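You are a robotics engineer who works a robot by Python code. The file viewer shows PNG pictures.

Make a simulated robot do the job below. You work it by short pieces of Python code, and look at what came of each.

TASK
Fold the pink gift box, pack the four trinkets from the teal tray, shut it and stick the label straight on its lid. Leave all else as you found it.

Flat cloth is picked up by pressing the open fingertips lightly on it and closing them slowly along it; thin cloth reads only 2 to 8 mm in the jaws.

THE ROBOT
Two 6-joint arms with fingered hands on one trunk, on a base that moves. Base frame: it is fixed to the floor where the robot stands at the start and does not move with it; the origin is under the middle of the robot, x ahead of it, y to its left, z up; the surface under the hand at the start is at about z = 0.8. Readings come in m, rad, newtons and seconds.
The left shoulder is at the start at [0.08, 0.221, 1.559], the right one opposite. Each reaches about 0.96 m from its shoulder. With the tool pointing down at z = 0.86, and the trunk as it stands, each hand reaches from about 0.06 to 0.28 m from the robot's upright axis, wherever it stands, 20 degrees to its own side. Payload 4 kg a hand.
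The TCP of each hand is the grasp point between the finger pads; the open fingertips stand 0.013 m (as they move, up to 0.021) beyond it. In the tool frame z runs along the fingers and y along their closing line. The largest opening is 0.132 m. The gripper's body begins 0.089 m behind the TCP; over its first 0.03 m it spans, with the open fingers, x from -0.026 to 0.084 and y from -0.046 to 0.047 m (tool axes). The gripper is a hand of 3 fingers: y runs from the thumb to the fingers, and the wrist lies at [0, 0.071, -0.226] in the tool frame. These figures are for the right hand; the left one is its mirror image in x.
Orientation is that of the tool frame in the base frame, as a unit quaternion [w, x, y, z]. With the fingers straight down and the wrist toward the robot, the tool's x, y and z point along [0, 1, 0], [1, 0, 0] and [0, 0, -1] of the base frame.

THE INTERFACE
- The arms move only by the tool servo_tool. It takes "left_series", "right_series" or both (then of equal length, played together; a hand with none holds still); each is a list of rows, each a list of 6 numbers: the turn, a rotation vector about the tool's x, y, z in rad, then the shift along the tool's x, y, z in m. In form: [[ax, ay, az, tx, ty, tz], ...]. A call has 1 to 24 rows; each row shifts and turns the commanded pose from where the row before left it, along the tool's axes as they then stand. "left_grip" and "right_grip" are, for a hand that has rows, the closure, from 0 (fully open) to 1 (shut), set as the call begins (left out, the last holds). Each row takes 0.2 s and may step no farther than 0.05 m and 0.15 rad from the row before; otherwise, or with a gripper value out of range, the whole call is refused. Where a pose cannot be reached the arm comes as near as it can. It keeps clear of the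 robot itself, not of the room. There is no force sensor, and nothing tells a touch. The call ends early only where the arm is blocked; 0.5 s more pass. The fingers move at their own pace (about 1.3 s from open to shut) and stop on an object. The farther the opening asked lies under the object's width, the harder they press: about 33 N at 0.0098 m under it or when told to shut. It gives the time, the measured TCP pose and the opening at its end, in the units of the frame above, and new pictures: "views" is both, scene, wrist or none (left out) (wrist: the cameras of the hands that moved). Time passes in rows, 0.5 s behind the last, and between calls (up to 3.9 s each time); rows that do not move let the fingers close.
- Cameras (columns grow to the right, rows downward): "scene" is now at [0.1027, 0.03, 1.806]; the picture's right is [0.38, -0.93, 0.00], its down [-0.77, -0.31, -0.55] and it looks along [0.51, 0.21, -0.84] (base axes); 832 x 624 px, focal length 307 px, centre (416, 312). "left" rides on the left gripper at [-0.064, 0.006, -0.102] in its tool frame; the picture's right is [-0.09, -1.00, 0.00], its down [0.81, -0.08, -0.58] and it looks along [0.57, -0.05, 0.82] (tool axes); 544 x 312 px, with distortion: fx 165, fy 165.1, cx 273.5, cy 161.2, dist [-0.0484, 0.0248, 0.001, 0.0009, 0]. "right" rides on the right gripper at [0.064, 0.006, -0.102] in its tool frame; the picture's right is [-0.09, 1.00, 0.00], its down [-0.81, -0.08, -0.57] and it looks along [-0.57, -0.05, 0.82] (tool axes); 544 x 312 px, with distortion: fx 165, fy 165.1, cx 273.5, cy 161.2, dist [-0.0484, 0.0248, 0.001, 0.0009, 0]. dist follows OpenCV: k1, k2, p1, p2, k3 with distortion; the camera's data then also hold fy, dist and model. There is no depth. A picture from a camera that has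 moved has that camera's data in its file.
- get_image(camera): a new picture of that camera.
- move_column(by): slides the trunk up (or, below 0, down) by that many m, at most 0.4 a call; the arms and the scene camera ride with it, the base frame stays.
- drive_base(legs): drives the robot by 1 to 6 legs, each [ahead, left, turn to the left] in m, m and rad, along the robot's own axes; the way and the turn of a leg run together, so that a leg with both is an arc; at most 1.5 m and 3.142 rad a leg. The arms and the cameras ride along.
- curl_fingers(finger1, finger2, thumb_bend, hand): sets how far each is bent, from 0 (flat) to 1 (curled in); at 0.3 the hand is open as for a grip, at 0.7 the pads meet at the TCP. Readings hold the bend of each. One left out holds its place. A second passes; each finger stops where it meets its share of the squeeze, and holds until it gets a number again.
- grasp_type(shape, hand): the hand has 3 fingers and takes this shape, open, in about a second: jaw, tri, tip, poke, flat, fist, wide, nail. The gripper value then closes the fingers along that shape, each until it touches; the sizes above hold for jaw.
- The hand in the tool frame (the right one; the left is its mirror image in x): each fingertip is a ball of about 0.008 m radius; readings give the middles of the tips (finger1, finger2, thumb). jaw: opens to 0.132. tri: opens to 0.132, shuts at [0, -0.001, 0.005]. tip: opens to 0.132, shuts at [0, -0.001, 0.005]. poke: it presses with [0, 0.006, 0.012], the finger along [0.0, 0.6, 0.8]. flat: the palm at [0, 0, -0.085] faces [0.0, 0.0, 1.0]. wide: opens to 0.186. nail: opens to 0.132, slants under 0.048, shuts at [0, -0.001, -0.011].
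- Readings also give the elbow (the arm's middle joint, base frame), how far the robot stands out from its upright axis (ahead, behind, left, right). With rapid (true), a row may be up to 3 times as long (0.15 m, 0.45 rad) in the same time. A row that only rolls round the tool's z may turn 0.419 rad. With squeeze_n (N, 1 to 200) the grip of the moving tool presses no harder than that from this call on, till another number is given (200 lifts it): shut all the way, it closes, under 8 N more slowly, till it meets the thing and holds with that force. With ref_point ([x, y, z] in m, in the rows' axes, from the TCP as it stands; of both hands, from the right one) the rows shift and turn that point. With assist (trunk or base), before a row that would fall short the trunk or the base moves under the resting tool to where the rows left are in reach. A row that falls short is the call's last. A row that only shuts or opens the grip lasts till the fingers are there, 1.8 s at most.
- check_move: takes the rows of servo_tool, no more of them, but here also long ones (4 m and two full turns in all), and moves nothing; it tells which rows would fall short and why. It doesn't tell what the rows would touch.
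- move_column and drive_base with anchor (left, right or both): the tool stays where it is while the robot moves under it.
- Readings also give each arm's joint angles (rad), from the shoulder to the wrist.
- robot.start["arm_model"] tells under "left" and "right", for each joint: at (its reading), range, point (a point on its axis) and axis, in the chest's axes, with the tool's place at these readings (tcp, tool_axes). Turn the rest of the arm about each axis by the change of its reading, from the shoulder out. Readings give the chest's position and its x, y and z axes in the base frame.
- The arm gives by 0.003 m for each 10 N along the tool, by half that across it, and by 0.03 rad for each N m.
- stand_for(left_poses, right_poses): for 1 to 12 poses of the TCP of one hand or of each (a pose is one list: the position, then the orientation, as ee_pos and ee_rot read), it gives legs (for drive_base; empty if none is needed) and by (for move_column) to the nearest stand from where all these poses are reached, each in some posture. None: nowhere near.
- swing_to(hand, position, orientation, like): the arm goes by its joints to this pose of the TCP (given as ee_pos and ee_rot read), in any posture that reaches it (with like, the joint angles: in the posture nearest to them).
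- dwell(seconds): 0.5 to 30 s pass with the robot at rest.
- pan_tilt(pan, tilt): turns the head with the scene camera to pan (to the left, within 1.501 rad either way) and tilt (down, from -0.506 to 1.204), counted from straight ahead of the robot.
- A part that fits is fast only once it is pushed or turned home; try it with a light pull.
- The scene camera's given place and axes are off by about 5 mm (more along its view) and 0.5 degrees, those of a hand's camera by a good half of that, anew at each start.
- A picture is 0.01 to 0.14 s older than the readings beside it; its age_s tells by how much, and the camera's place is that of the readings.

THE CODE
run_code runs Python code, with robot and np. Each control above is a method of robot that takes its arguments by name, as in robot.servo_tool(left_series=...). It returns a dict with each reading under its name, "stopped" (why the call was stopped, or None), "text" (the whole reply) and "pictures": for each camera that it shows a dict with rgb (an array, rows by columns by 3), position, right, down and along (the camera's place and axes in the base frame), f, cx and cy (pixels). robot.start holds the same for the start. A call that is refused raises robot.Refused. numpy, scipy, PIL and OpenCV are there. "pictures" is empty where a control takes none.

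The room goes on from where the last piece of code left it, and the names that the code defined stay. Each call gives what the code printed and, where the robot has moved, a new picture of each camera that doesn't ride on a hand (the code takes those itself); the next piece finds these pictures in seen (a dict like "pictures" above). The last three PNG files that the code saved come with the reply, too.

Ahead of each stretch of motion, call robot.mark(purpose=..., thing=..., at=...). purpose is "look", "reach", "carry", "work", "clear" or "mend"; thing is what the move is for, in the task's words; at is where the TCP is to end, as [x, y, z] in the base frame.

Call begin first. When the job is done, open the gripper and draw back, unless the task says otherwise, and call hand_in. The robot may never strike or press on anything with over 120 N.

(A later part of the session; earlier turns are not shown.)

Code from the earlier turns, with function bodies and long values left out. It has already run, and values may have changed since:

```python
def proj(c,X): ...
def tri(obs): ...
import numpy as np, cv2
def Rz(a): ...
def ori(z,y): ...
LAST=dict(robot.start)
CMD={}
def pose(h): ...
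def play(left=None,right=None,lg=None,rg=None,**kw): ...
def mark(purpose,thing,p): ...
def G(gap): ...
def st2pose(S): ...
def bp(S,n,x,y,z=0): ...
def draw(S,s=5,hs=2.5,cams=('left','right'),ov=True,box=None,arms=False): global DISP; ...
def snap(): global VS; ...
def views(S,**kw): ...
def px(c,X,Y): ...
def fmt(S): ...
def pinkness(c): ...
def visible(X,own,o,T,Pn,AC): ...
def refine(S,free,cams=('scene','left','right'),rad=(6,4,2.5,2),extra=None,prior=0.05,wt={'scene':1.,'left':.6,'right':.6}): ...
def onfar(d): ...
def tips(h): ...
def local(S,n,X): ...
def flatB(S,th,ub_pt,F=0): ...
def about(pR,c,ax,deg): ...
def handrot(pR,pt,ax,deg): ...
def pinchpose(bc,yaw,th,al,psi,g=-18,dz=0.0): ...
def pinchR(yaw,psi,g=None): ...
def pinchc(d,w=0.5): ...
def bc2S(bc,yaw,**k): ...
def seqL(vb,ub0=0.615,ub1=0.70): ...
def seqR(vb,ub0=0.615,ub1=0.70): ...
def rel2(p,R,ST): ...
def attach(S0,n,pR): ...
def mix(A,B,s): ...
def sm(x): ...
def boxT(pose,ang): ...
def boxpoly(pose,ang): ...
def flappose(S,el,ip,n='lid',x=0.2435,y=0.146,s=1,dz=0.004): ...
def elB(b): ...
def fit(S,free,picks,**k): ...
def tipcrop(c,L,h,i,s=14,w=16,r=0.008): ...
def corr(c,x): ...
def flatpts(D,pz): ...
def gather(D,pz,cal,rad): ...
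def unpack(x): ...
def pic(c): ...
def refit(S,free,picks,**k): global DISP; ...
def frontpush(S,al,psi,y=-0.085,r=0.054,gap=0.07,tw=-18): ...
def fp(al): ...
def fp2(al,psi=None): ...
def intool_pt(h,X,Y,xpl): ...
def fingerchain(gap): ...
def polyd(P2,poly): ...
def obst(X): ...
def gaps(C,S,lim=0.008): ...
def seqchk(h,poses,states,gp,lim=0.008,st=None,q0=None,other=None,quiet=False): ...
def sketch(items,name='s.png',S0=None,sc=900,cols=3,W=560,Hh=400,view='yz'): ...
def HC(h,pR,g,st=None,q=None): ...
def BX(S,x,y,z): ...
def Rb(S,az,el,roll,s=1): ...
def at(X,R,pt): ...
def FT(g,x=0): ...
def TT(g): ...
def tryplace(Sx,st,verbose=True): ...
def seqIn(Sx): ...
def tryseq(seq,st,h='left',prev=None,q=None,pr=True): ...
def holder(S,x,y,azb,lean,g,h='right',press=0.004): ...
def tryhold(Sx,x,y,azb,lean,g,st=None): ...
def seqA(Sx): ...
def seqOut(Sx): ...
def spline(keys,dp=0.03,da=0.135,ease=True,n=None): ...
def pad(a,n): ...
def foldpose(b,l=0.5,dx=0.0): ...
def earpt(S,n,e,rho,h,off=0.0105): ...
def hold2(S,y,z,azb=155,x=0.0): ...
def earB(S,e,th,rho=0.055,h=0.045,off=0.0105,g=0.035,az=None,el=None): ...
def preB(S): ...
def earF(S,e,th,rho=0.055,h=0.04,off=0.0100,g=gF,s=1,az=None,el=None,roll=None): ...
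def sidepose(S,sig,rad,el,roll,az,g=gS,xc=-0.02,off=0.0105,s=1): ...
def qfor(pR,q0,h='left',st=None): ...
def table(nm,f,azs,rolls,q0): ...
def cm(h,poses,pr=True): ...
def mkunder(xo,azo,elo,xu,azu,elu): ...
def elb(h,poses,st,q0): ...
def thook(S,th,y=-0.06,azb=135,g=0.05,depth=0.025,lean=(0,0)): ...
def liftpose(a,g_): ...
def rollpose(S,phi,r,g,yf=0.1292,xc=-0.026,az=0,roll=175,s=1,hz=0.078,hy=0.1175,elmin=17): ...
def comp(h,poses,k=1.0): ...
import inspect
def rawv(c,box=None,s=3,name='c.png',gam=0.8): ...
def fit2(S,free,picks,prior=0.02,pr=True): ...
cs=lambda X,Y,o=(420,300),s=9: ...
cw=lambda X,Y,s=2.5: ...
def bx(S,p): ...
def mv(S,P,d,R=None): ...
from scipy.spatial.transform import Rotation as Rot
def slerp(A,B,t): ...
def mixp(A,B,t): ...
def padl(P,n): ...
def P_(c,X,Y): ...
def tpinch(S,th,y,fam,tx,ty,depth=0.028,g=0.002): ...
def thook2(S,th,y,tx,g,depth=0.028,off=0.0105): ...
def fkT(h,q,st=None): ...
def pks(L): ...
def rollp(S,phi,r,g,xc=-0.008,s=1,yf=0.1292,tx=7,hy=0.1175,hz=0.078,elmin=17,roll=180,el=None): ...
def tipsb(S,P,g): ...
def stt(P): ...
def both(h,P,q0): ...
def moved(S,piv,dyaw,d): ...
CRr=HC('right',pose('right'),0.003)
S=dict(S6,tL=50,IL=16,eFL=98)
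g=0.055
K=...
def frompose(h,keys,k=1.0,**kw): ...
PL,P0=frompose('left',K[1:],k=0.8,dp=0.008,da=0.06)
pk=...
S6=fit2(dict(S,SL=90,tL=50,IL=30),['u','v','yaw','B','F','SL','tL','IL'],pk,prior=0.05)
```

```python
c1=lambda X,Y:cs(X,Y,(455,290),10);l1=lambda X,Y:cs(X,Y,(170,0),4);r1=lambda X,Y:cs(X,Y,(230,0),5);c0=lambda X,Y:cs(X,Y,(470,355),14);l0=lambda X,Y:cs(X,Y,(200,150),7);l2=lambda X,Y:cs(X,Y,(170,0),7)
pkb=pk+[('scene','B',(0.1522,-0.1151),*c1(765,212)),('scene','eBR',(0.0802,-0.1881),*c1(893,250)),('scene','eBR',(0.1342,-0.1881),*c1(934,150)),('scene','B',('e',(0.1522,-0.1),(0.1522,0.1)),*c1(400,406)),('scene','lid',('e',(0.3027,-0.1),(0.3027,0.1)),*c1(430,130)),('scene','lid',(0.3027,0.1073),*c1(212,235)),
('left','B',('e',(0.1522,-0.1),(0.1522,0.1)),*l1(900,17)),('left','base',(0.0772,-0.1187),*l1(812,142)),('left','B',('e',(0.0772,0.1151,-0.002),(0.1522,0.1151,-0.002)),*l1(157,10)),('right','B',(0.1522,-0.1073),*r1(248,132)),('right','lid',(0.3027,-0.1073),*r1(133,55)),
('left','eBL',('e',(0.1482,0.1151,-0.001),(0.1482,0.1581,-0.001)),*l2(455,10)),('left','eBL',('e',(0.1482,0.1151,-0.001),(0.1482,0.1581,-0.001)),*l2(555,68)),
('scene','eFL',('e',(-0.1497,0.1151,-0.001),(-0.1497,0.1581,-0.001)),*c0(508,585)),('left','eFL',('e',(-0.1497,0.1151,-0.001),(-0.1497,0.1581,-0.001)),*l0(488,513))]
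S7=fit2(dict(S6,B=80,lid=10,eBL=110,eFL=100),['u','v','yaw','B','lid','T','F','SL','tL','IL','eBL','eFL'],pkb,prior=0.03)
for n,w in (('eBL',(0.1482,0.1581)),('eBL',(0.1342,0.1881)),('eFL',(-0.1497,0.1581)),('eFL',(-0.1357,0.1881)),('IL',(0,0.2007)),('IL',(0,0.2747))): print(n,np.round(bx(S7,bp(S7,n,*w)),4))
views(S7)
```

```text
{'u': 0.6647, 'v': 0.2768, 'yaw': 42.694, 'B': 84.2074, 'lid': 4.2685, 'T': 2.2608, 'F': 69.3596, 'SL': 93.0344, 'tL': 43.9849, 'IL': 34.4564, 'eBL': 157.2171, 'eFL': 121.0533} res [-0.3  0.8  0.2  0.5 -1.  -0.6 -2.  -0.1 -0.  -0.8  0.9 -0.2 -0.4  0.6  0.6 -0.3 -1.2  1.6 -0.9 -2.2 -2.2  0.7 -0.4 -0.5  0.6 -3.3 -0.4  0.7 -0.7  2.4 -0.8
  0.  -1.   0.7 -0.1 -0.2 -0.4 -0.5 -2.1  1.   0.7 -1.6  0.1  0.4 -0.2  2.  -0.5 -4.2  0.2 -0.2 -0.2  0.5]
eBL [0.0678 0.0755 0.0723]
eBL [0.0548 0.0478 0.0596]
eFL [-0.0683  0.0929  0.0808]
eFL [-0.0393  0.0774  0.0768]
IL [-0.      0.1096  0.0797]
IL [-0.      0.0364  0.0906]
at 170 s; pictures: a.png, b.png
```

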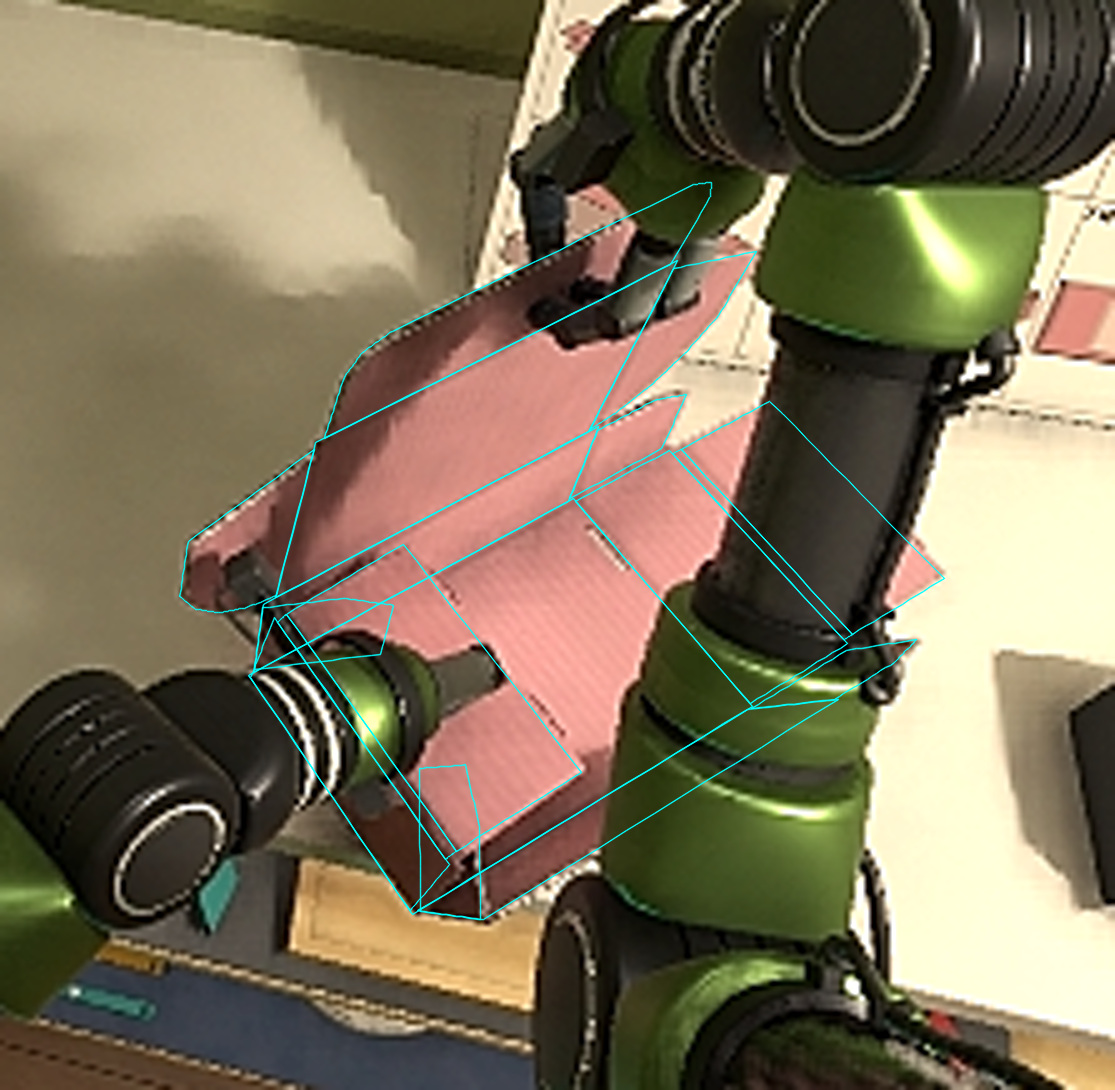

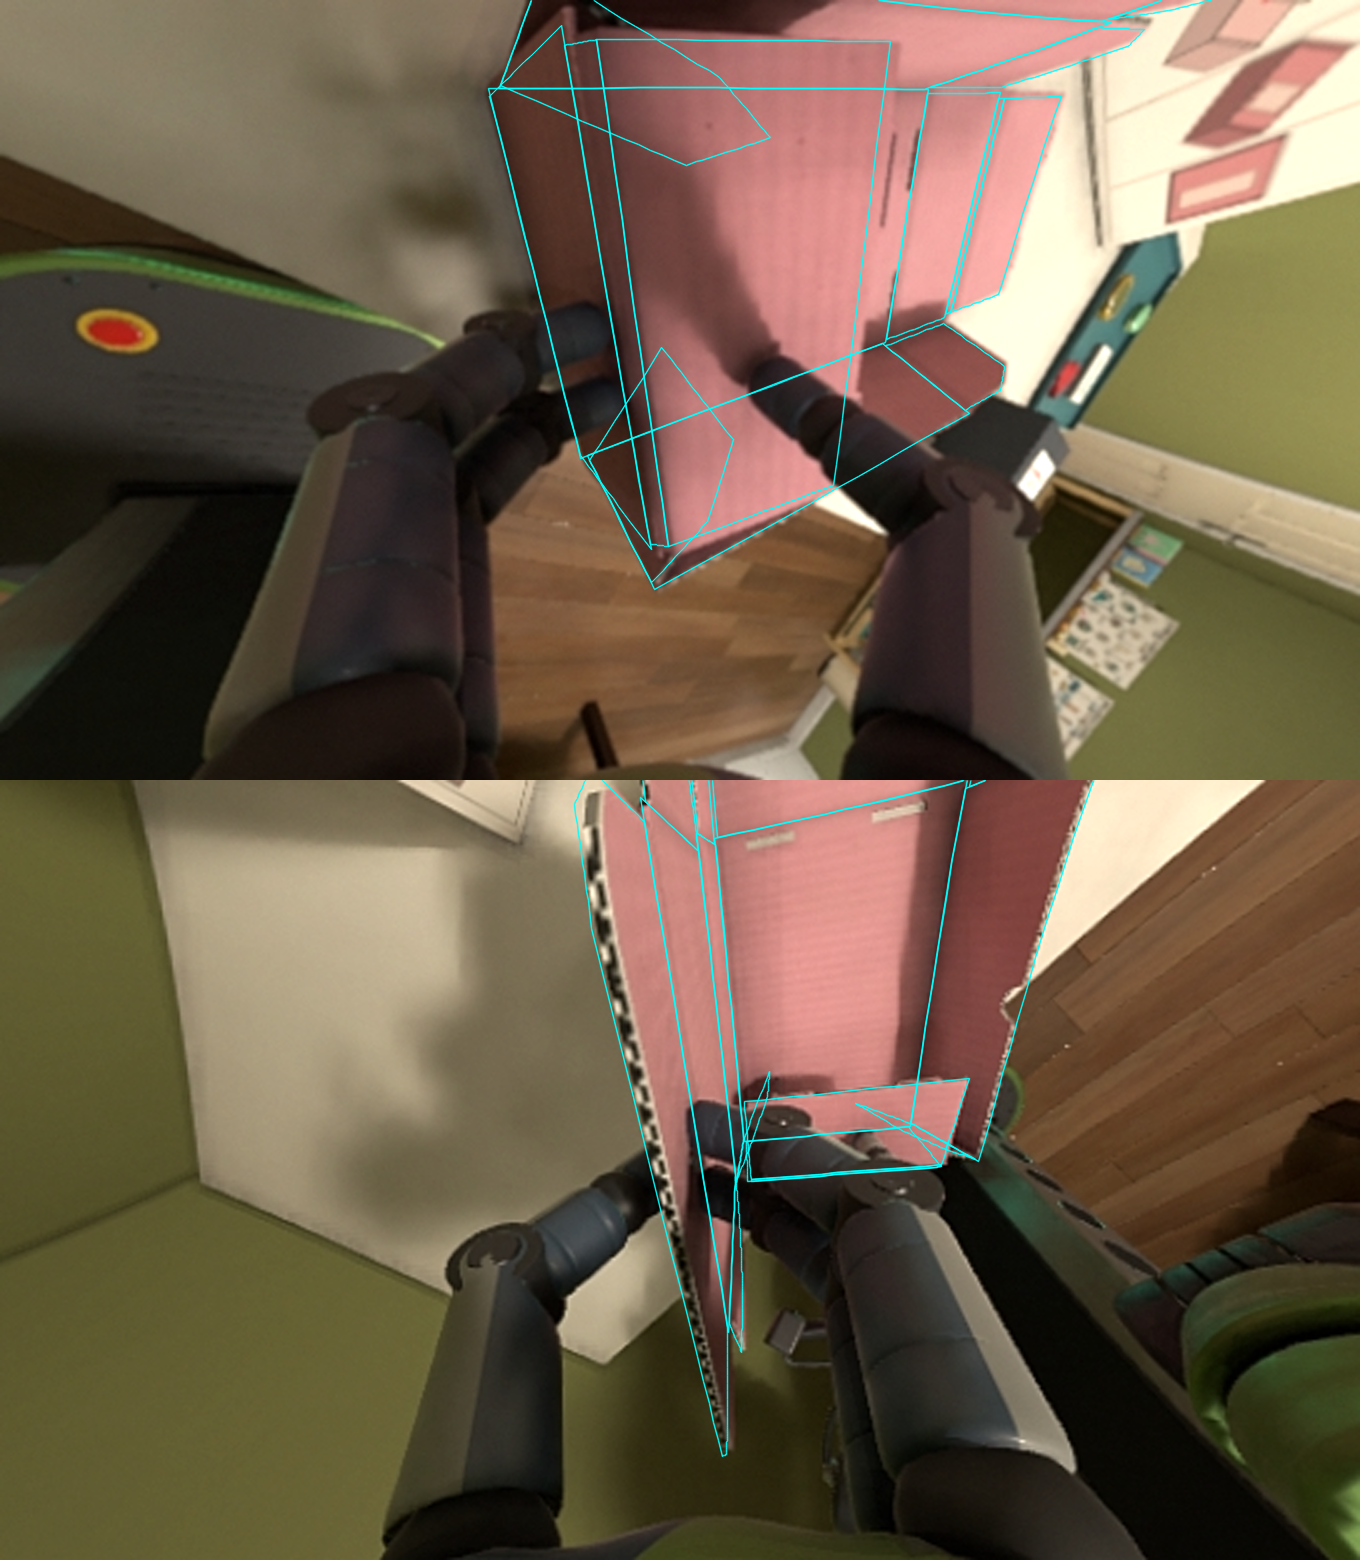

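```python
for e in (90,100,110,120,130,140,150):
    d=dict(S7,eBL=e);a=proj(VS['left'],bp(d,'eBL',0.1482,0.1151,-0.001));b=proj(VS['left'],bp(d,'eBL',0.1482,0.1281,-0.001));print(e,np.round(a,1),np.round(b,1),round(np.degrees(np.arctan2(*(b-a)[::-1]))))
print(l2(455,10),l2(555,68),bx(S7,VS['left']['position']))
rawv('left',(200,0,290,50),14,'c.png',0.5)
rawv('right',(280,100,400,165),10,'d.png',0.6)
rawv('scene',(458,325,508,365),22,'e.png',0.7)
```

```text
90 [214.3 -13.5] [221.5  21.1] 78
100 [214.4 -12.9] [225.8  21.2] 71
110 [214.6 -12.4] [229.8  20.3] 65
120 [214.9 -12. ] [233.3  18.5] 59
130 [215.2 -11.5] [236.4  15.9] 52
140 [215.5 -11.1] [238.9  12.6] 45
150 [215.9 -10.8] [240.7   8.5] 38
(234.57142857142856, 1.0) (248.85714285714286, 9.285714285714286) [0.0488 0.1489 0.1777]
at 170 s; pictures: c.png, d.png, e.png
```

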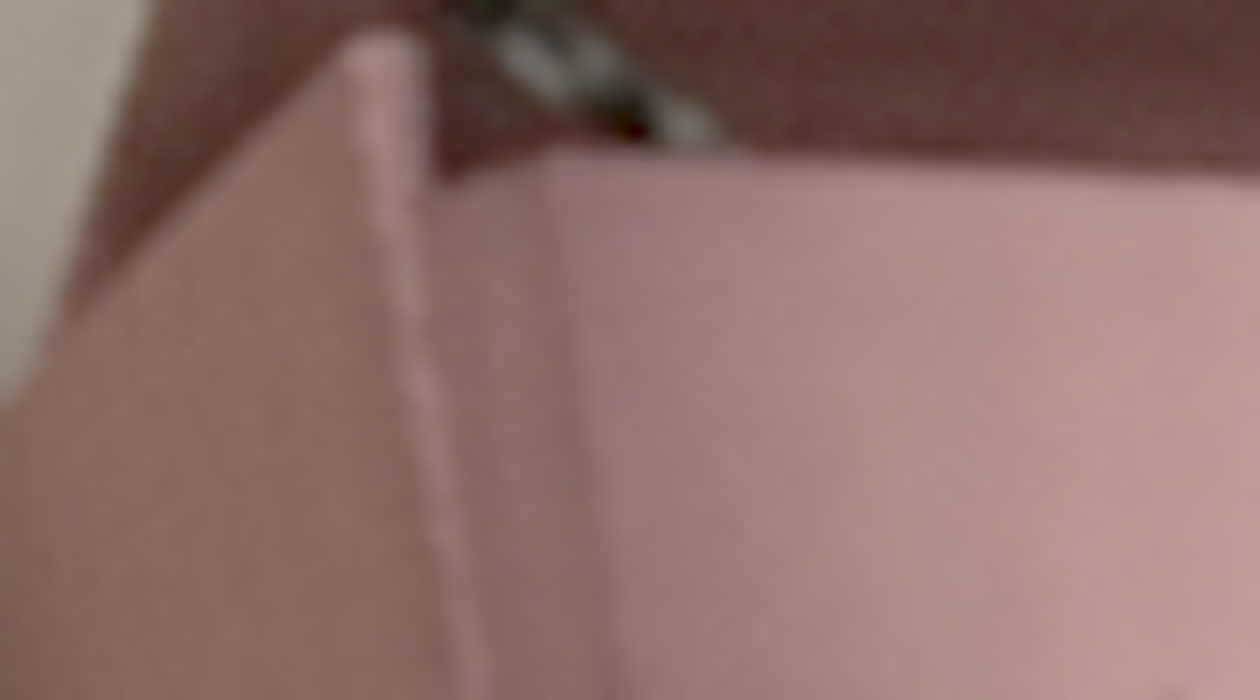

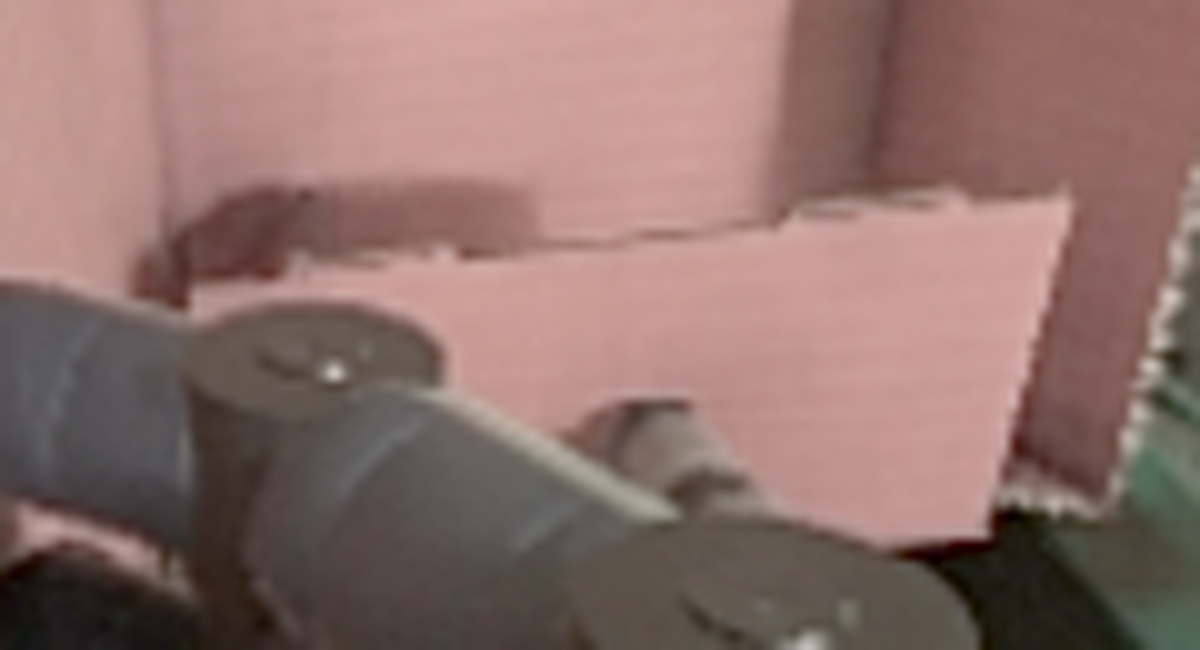

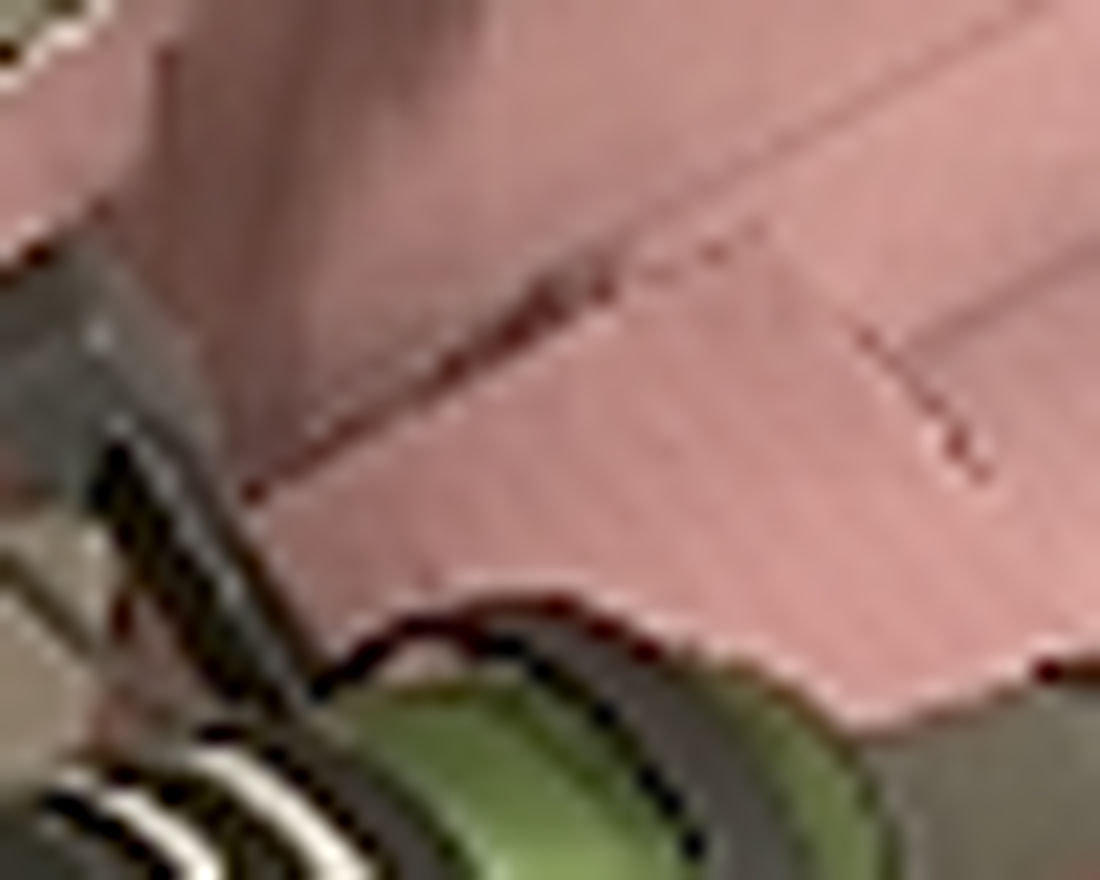

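```python
def rtips(h,S): 
    p,R=pose(h);return [np.round(bx(S,p+R@np.array(t)),4) for t in LAST[h+'_fingertips']]
pkc=[p for p in pkb if p[1]!='eBL']+[('left','SL',(0.0752,0.1937,-0.002),*cs(350,45,(200,0),14)),('left','tL',(0.0722,0.2007,-0.002),*cs(548,150,(200,0),14))]
S8=fit2(S7,['u','v','yaw','B','lid','T','F','SL','tL','IL','eFL'],pkc,prior=0.03)
print(rtips('left',S8),bx(S8,pose('right')[0]),bx(S8,bp(S8,'T',0.3724-0.034,-0.021,-0.001)))
T_,_=boxT(st2pose(S8),S8);R_,t_=T_['IL'];p,R=pose('left');th=p+R@np.array(LAST['left_fingertips'][2]);print('thumb in IL frame',R_.T@(th-t_))
R_,t_=T_['SL'];print([np.round(R_.T@(p+R@np.array(t)-t_),4) for t in LAST['left_fingertips'][:2]])
print(bx(S8,bp(S8,'SL',0,0.1937)),bx(S8,bp(S8,'tL',0,0.2007)))
# triangulate the side wall's top front corner and the inner wall's far corners
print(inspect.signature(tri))
```

```text
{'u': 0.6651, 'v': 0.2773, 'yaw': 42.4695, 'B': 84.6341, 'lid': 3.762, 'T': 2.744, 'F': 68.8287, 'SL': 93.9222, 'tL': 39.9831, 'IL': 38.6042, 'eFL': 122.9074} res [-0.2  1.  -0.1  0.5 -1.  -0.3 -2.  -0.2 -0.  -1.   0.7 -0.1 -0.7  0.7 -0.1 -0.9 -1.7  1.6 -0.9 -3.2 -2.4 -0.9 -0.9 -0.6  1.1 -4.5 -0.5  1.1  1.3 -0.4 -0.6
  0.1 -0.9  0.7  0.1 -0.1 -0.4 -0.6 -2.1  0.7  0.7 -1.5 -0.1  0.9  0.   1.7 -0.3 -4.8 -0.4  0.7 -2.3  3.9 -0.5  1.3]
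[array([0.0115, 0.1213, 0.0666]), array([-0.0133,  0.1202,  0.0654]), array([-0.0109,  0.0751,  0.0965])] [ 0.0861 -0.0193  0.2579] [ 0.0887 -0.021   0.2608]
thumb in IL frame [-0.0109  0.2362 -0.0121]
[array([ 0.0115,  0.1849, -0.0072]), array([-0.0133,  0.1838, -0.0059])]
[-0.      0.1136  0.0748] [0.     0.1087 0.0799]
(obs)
at 170 s; pictures: none, as the robot has not moved
```

```python
S=dict(S8,eBL=150)
def tf(S,th,fy,g,xc=-0.011,s=1,tx=4,roll=174,el=None):
    """thumb centre at box (xc, th[0], th[1]); fingers at y=fy"""
    d=g+0.017
    if el is None: el=np.degrees(np.arcsin(np.clip((fy-th[0])/d,-1,1)))
    e=np.radians(el);t=np.radians(tx)
    rear=np.array([-np.sin(t),s*np.cos(e)*np.cos(t),np.sin(e)*np.cos(t)]);up=np.array([0,-s*np.sin(e),np.cos(e)])
    rr=np.radians(roll);R=Rz(S['yaw'])@ori(-rear,up*np.cos(rr)+np.cross(rear,up)*s*np.sin(rr))
    return at(BX(S,xc,s*th[0],th[1]),R,TT(g))
g=0.043
Pa=tf(S,(0.081,0.0985),0.130,g);print(tipsb(S,Pa,g),Pa[0]-CMD['left'][0],Pa[0]-pose('left')[0])
PL=[mixp(CMD['left'],Pa,t) for t in (0.35,0.7,0.92,1)]
if cm('left',PL):
    mark('mend','pink gift box: left inner wall',Pa[0])
    r=play(left=PL,lg=G(g))
    snap();views(dict(S,SL=90,eBL=90,eFL=105));print(rtips('left',S))
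```

```text
[array([-0.0166,  0.13  ,  0.0622]), array([0.0072, 0.1289, 0.065 ]), array([-0.011 ,  0.081 ,  0.0985])] [-0.0084  0.0059  0.0179] [-0.007   0.0039  0.001 ]
   CM: every row is in reach
left p [0.584  0.3504 0.8899] err mm [-2.  -1.2  2.5] deg [-0.1 -0.1 -0.2] gap 0.0404 q [-0.85 -0.18  1.98  0.45 -0.53  2.56]
right p [0.7414 0.321  1.0621] err mm [0.1 0.5 0.2] deg [-0.3  0.2  0.5] gap 0.0013 q [ 0.16  0.29  2.25  0.43 -1.81  2.8 ]
[array([0.0045, 0.1291, 0.0684]), array([-0.0193,  0.1307,  0.0648]), array([-0.0135,  0.0816,  0.1   ])]
at 172 s; pictures: scene, a.png, b.png
```

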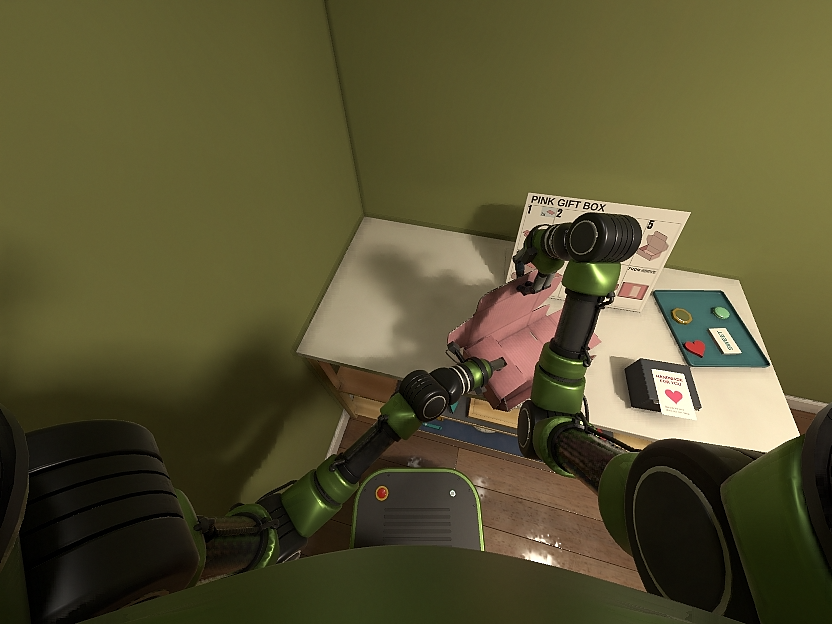

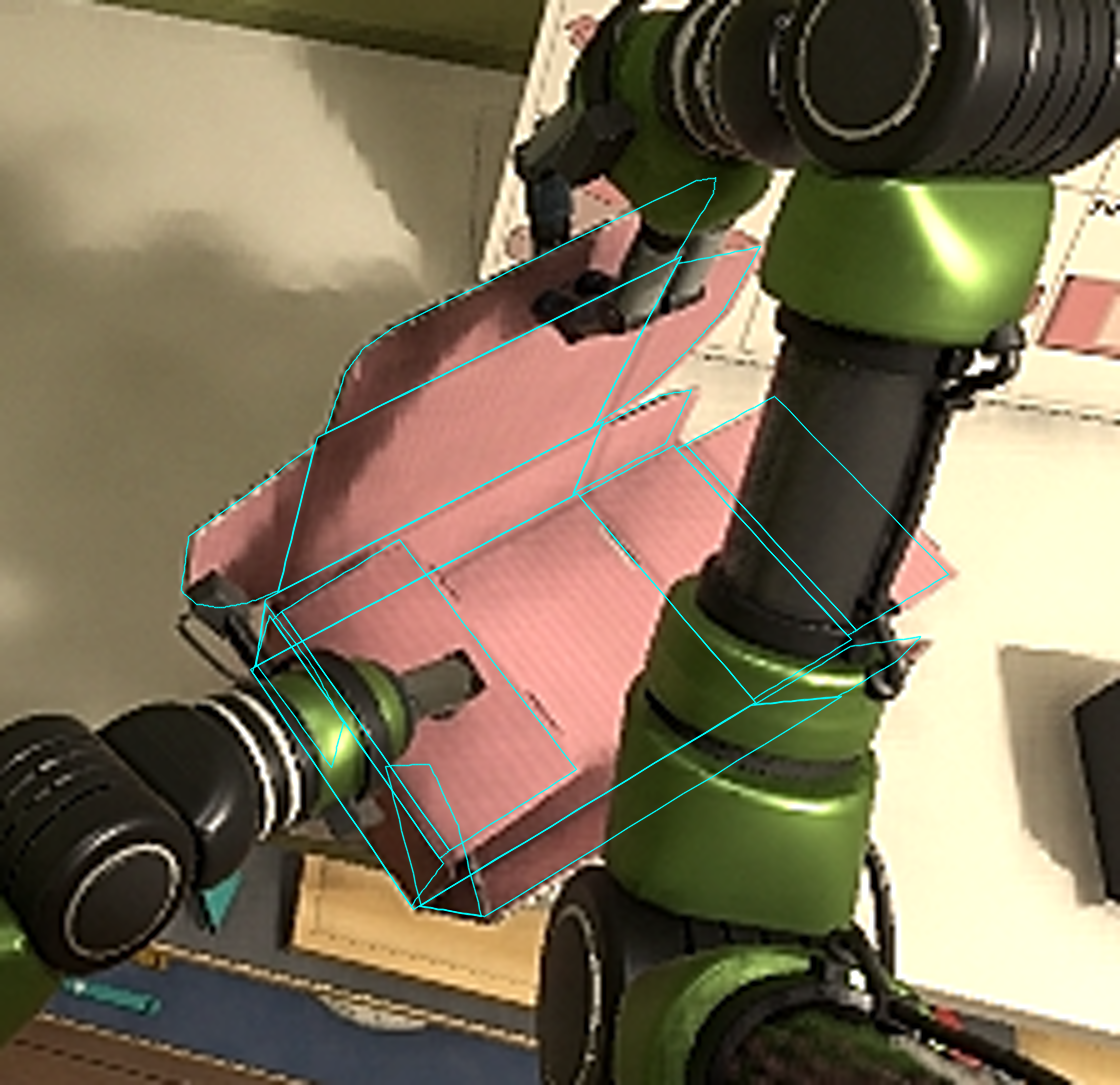

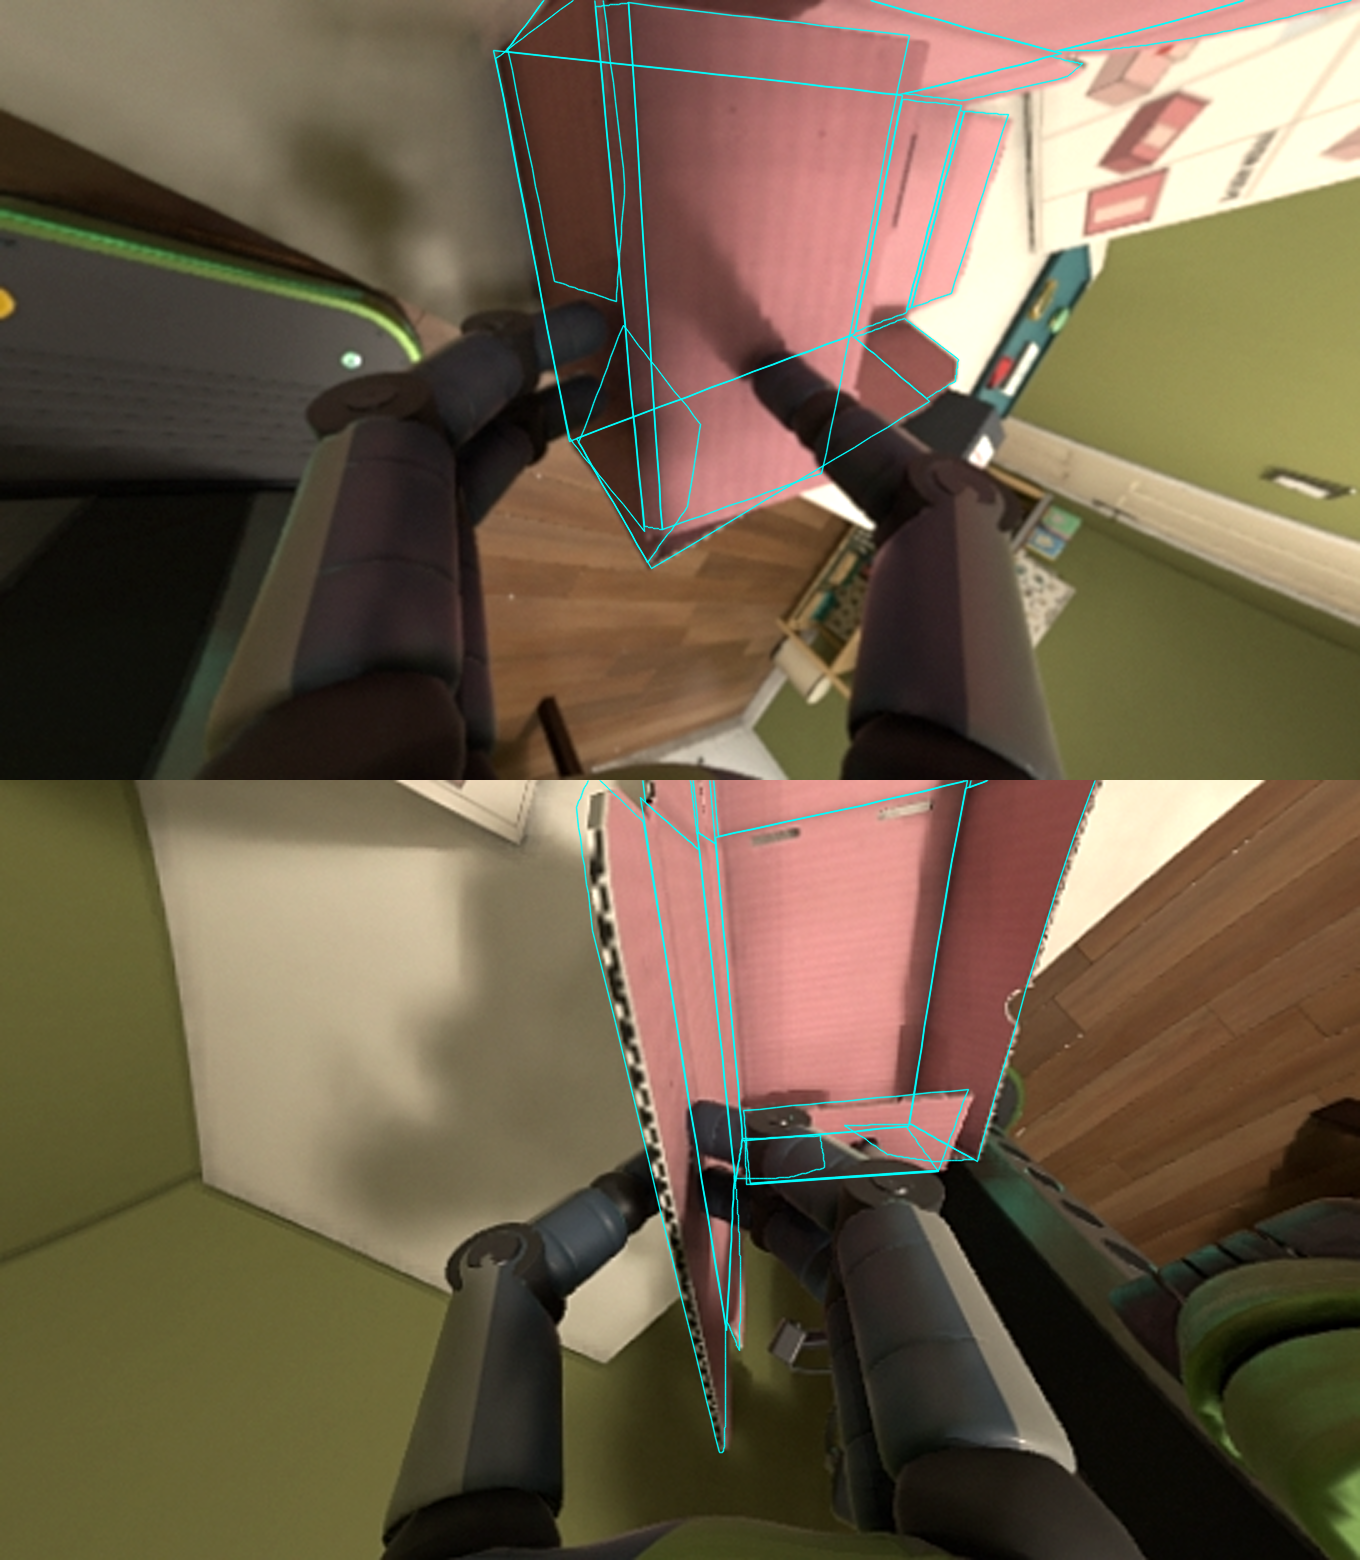

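```python
S.update(SL=90.5,eBL=90,eFL=105)
g=0.022
eL=np.array([0.0015,0.0008,-0.001])
def sh(P,d): return (P[0]+np.array(d),P[1])
K=[tf(S,(0.1025,0.0955),0.131,g,xc=-0.012,tx=3,roll=172),tf(S,(0.1065,0.093),0.131,g,xc=-0.012,tx=2,roll=171),tf(S,(0.1095,0.0905),0.1315,g,xc=-0.012,tx=1,roll=170)]
K+=[sh(K[-1],(0,0,-d)) for d in (0.004,0.008,0.012,0.014)]
for k in K: print(tipsb(S,k,g))
PL=[sh(k,eL) for k in K]
print([round(float(Rot.from_matrix(a[1].T@b[1]).magnitude()),3) for a,b in zip([CMD['left']]+PL,PL)])
seqchk('left',K,[S]*len(K),[g]*len(K),0.006,other=CRr)
ok=cm('left',PL)
```

```text
[array([-0.0184,  0.131 ,  0.067 ]), array([0.0053, 0.1294, 0.0702]), array([-0.012 ,  0.1025,  0.0955])]
[array([-0.0177,  0.1309,  0.0608]), array([0.006 , 0.1292, 0.0643]), array([-0.012 ,  0.1065,  0.093 ])]
[array([-0.017 ,  0.1314,  0.0565]), array([0.0066, 0.1294, 0.0601]), array([-0.012 ,  0.1095,  0.0905])]
[array([-0.017 ,  0.1314,  0.0525]), array([0.0066, 0.1294, 0.0561]), array([-0.012 ,  0.1095,  0.0865])]
[array([-0.017 ,  0.1314,  0.0485]), array([0.0066, 0.1294, 0.0521]), array([-0.012 ,  0.1095,  0.0825])]
[array([-0.017 ,  0.1314,  0.0445]), array([0.0066, 0.1294, 0.0481]), array([-0.012 ,  0.1095,  0.0785])]
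[array([-0.017 ,  0.1314,  0.0425]), array([0.0066, 0.1294, 0.0461]), array([-0.012 ,  0.1095,  0.0765])]
[0.14, 0.142, 0.083, 0.0, 0.0, 0.0, 0.0]
left 7 rows; ikerr 0.0001 margin [1.07 0.86 0.61 0.93 1.54 0.9 ] max step 0.64 other (np.float64(0.076), 'body', 'elbow', 0) q end [-0.73 -0.29  1.78  1.94 -0.47  1.06]
    ('f12', 'eBL') rows 0-6 min 3.4 mm at 6
    ('f12', 'SL') rows 0-6 min 0.1 mm at 1
    ('f12', 'tL') rows 0-0 min 3.3 mm at 0
    ('f22', 'SL') rows 0-6 min 1.8 mm at 1
    ('th2', 'IL') rows 0-6 min -8.0 mm at 5
    ('th2', 'tL') rows 1-6 min -5.4 mm at 5
    ('th2', 'SL') rows 3-6 min 0.1 mm at 6
   CM: every row is in reach
at 172 s; pictures: scene
```

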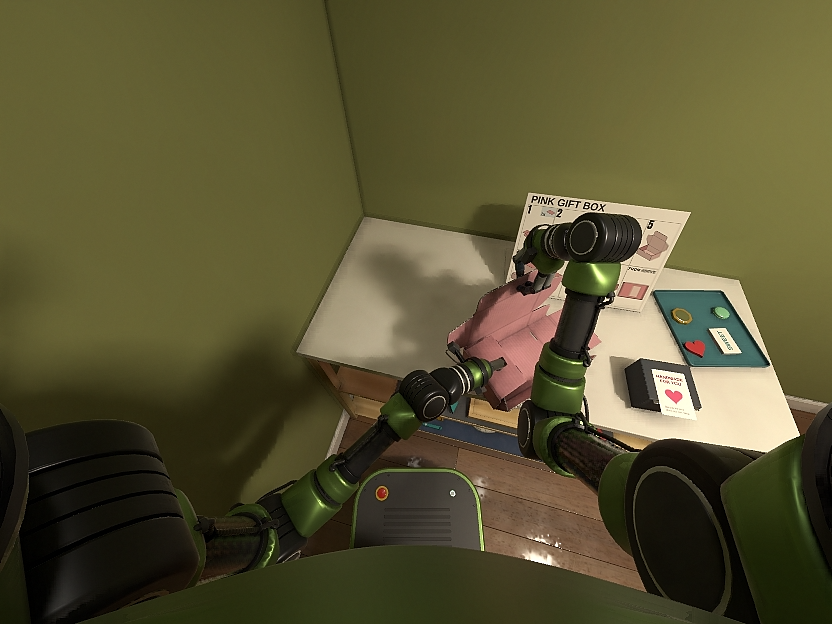

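```python
g=0.02
K=[tf(S,(0.131-0.037*np.sin(np.radians(e)),z),0.131,g,xc=-0.012,tx=t,roll=ro) for e,z,t,ro in ((50,0.0955,3,172.5),(45,0.0938,2,171),(40.5,0.0922,1,170),(37.5,0.0905,0.5,169.5),(36,0.088,0,169.5))]
K+=[sh(K[-1],(0,0,-d)) for d in (0.004,0.008,0.011)]
PL=[sh(k,eL) for k in K]
seqchk('left',K,[S]*len(K),[g]*len(K),0.004,other=CRr)
if cm('left',PL):
    mark('work','pink gift box: press the left top fold down on the back ear',PL[-1][0])
    r=play(left=PL,lg=G(g))
    snap();views(dict(S,tL=80,IL=-5));print(rtips('left',S))
```

```text
left 8 rows; ikerr 0.0001 margin [1.07 0.87 0.59 1.05 1.52 0.72] max step 0.36 other (np.float64(0.072), 'body', 'elbow', 0) q end [-0.72 -0.28  1.8   1.81 -0.48  1.19]
    ('f12', 'SL') rows 0-7 min -0.7 mm at 7
    ('f12', 'tL') rows 0-1 min 2.0 mm at 0
    ('f22', 'SL') rows 0-7 min 1.8 mm at 7
    ('th2', 'IL') rows 0-7 min -8.0 mm at 5
    ('f12', 'eBL') rows 2-7 min 2.6 mm at 7
    ('th2', 'tL') rows 3-7 min -5.2 mm at 7
    ('th2', 'SL') rows 5-7 min 0.7 mm at 7
   CM: every row is in reach
left p [0.5744 0.3625 0.8743] err mm [-2.5 -0.9  8.1] deg [-0.8 -0.7  0.1] gap 0.029 q [-0.73 -0.29  1.82  1.83 -0.48  1.17]
right p [0.741  0.3214 1.062 ] err mm [-0.3  0.9  0.1] deg [-0.3  0.2  0.5] gap 0.0013 q [ 0.16  0.29  2.24  0.43 -1.8   2.8 ]
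[array([0.0055, 0.1296, 0.0579]), array([-0.0182,  0.1315,  0.0533]), array([-0.0134,  0.1061,  0.0903])]
at 176 s; pictures: scene, a.png, b.png
```

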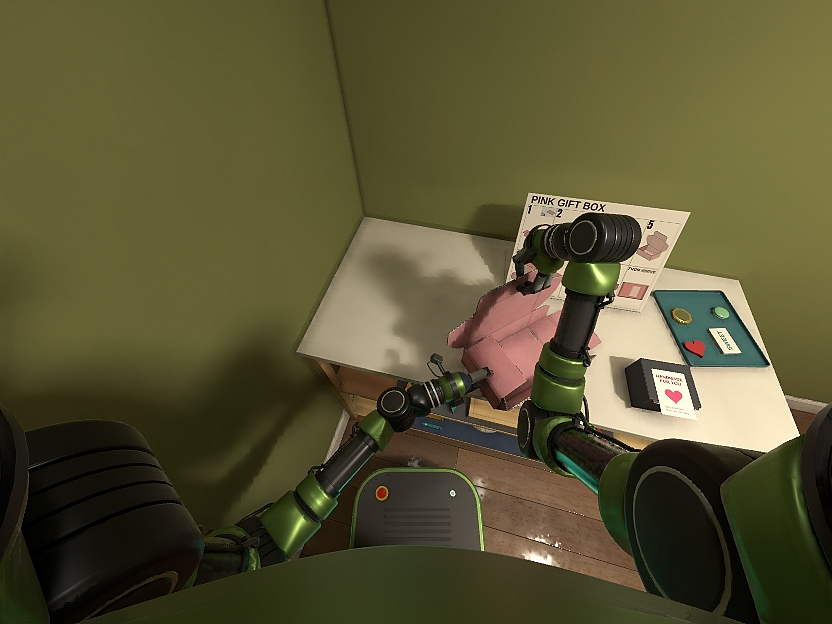

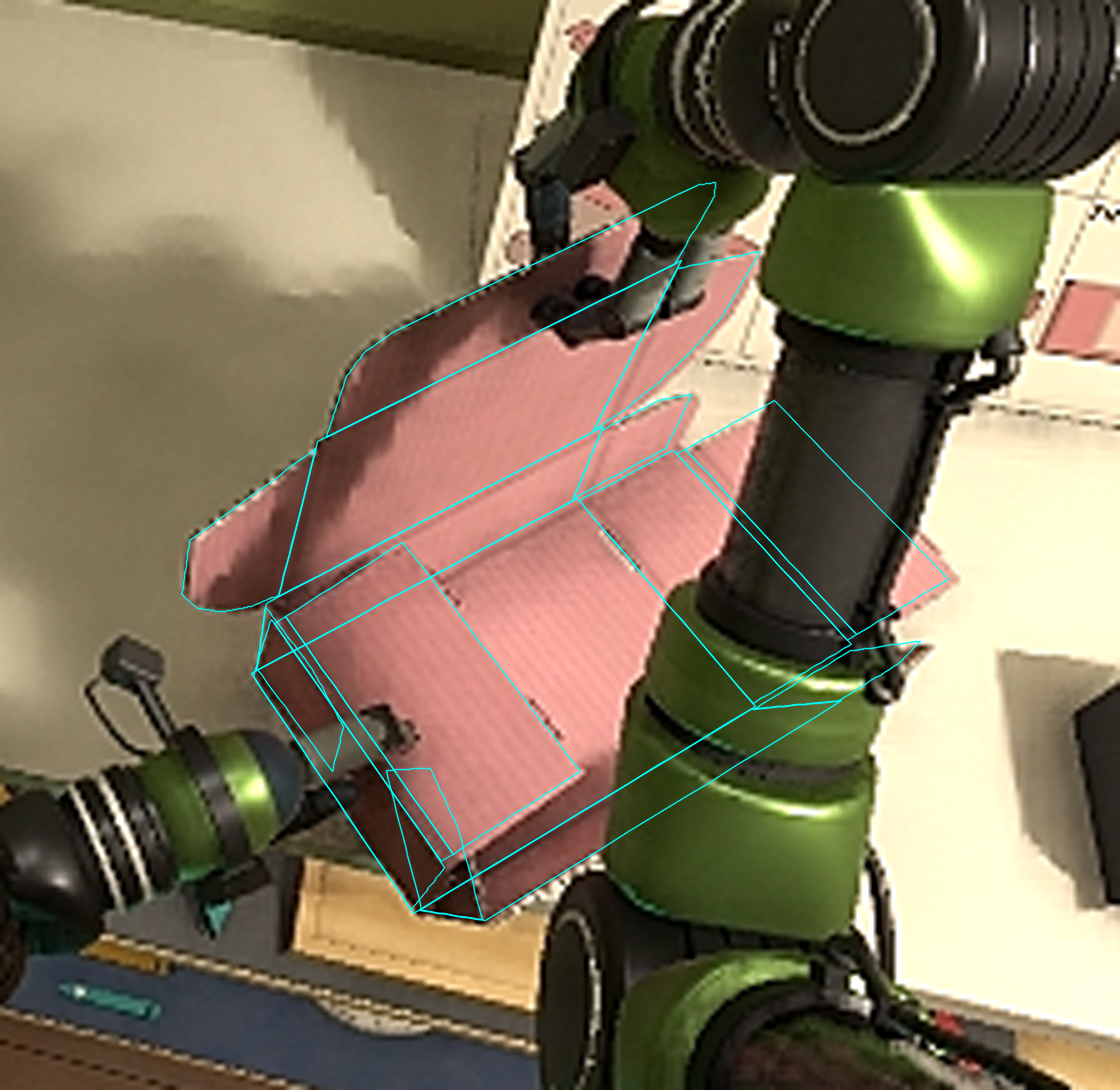

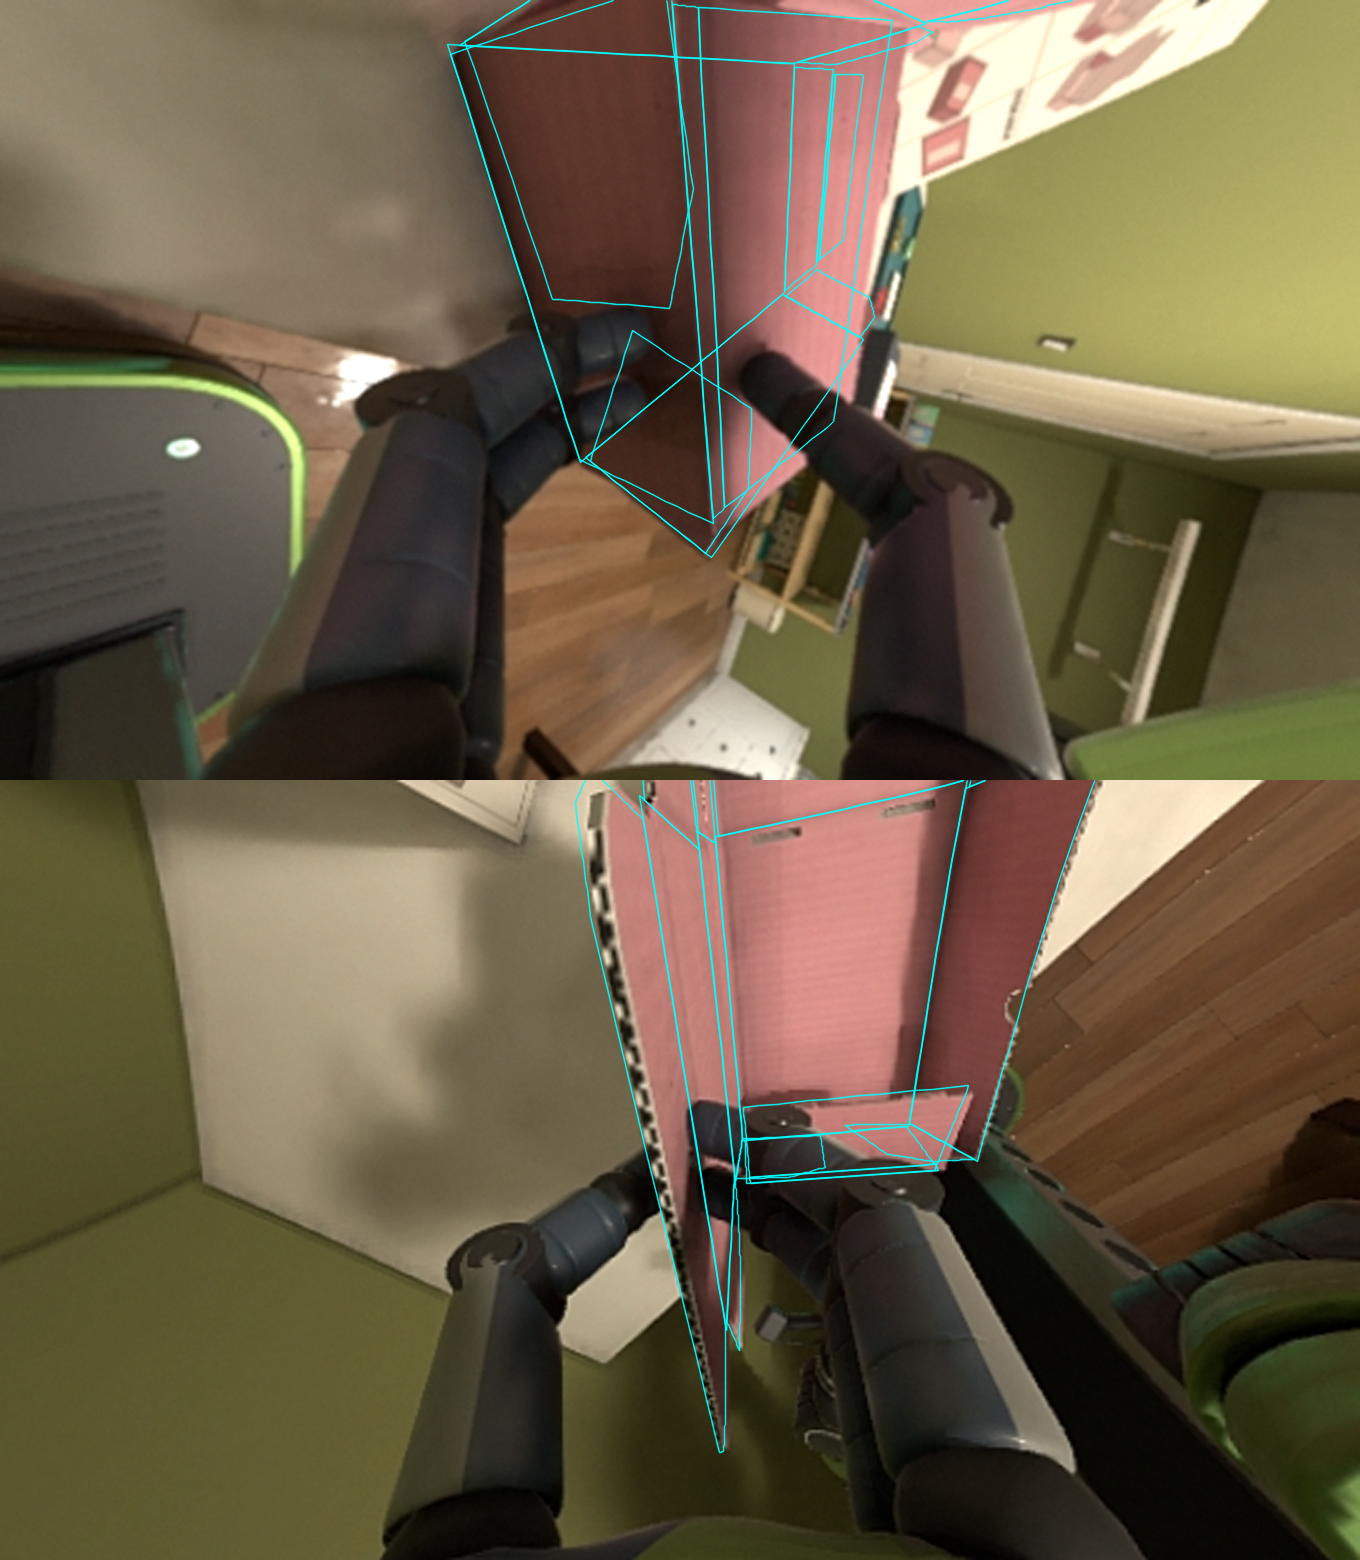

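```python
print(LAST['left_fingertips'],LAST['left_bend'])
rawv('scene',(455,335,530,415),14,'c.png',0.7)
rawv('left',(230,0,380,240),5,'d.png',0.55)
```

```text
[[-0.0121, 0.0166, 0.0032], [0.0121, 0.0171, 0.0042], [-0.0007, -0.0262, 0.0038]] [0.65, 0.65, 0.6]
at 176 s; pictures: c.png, d.png
```

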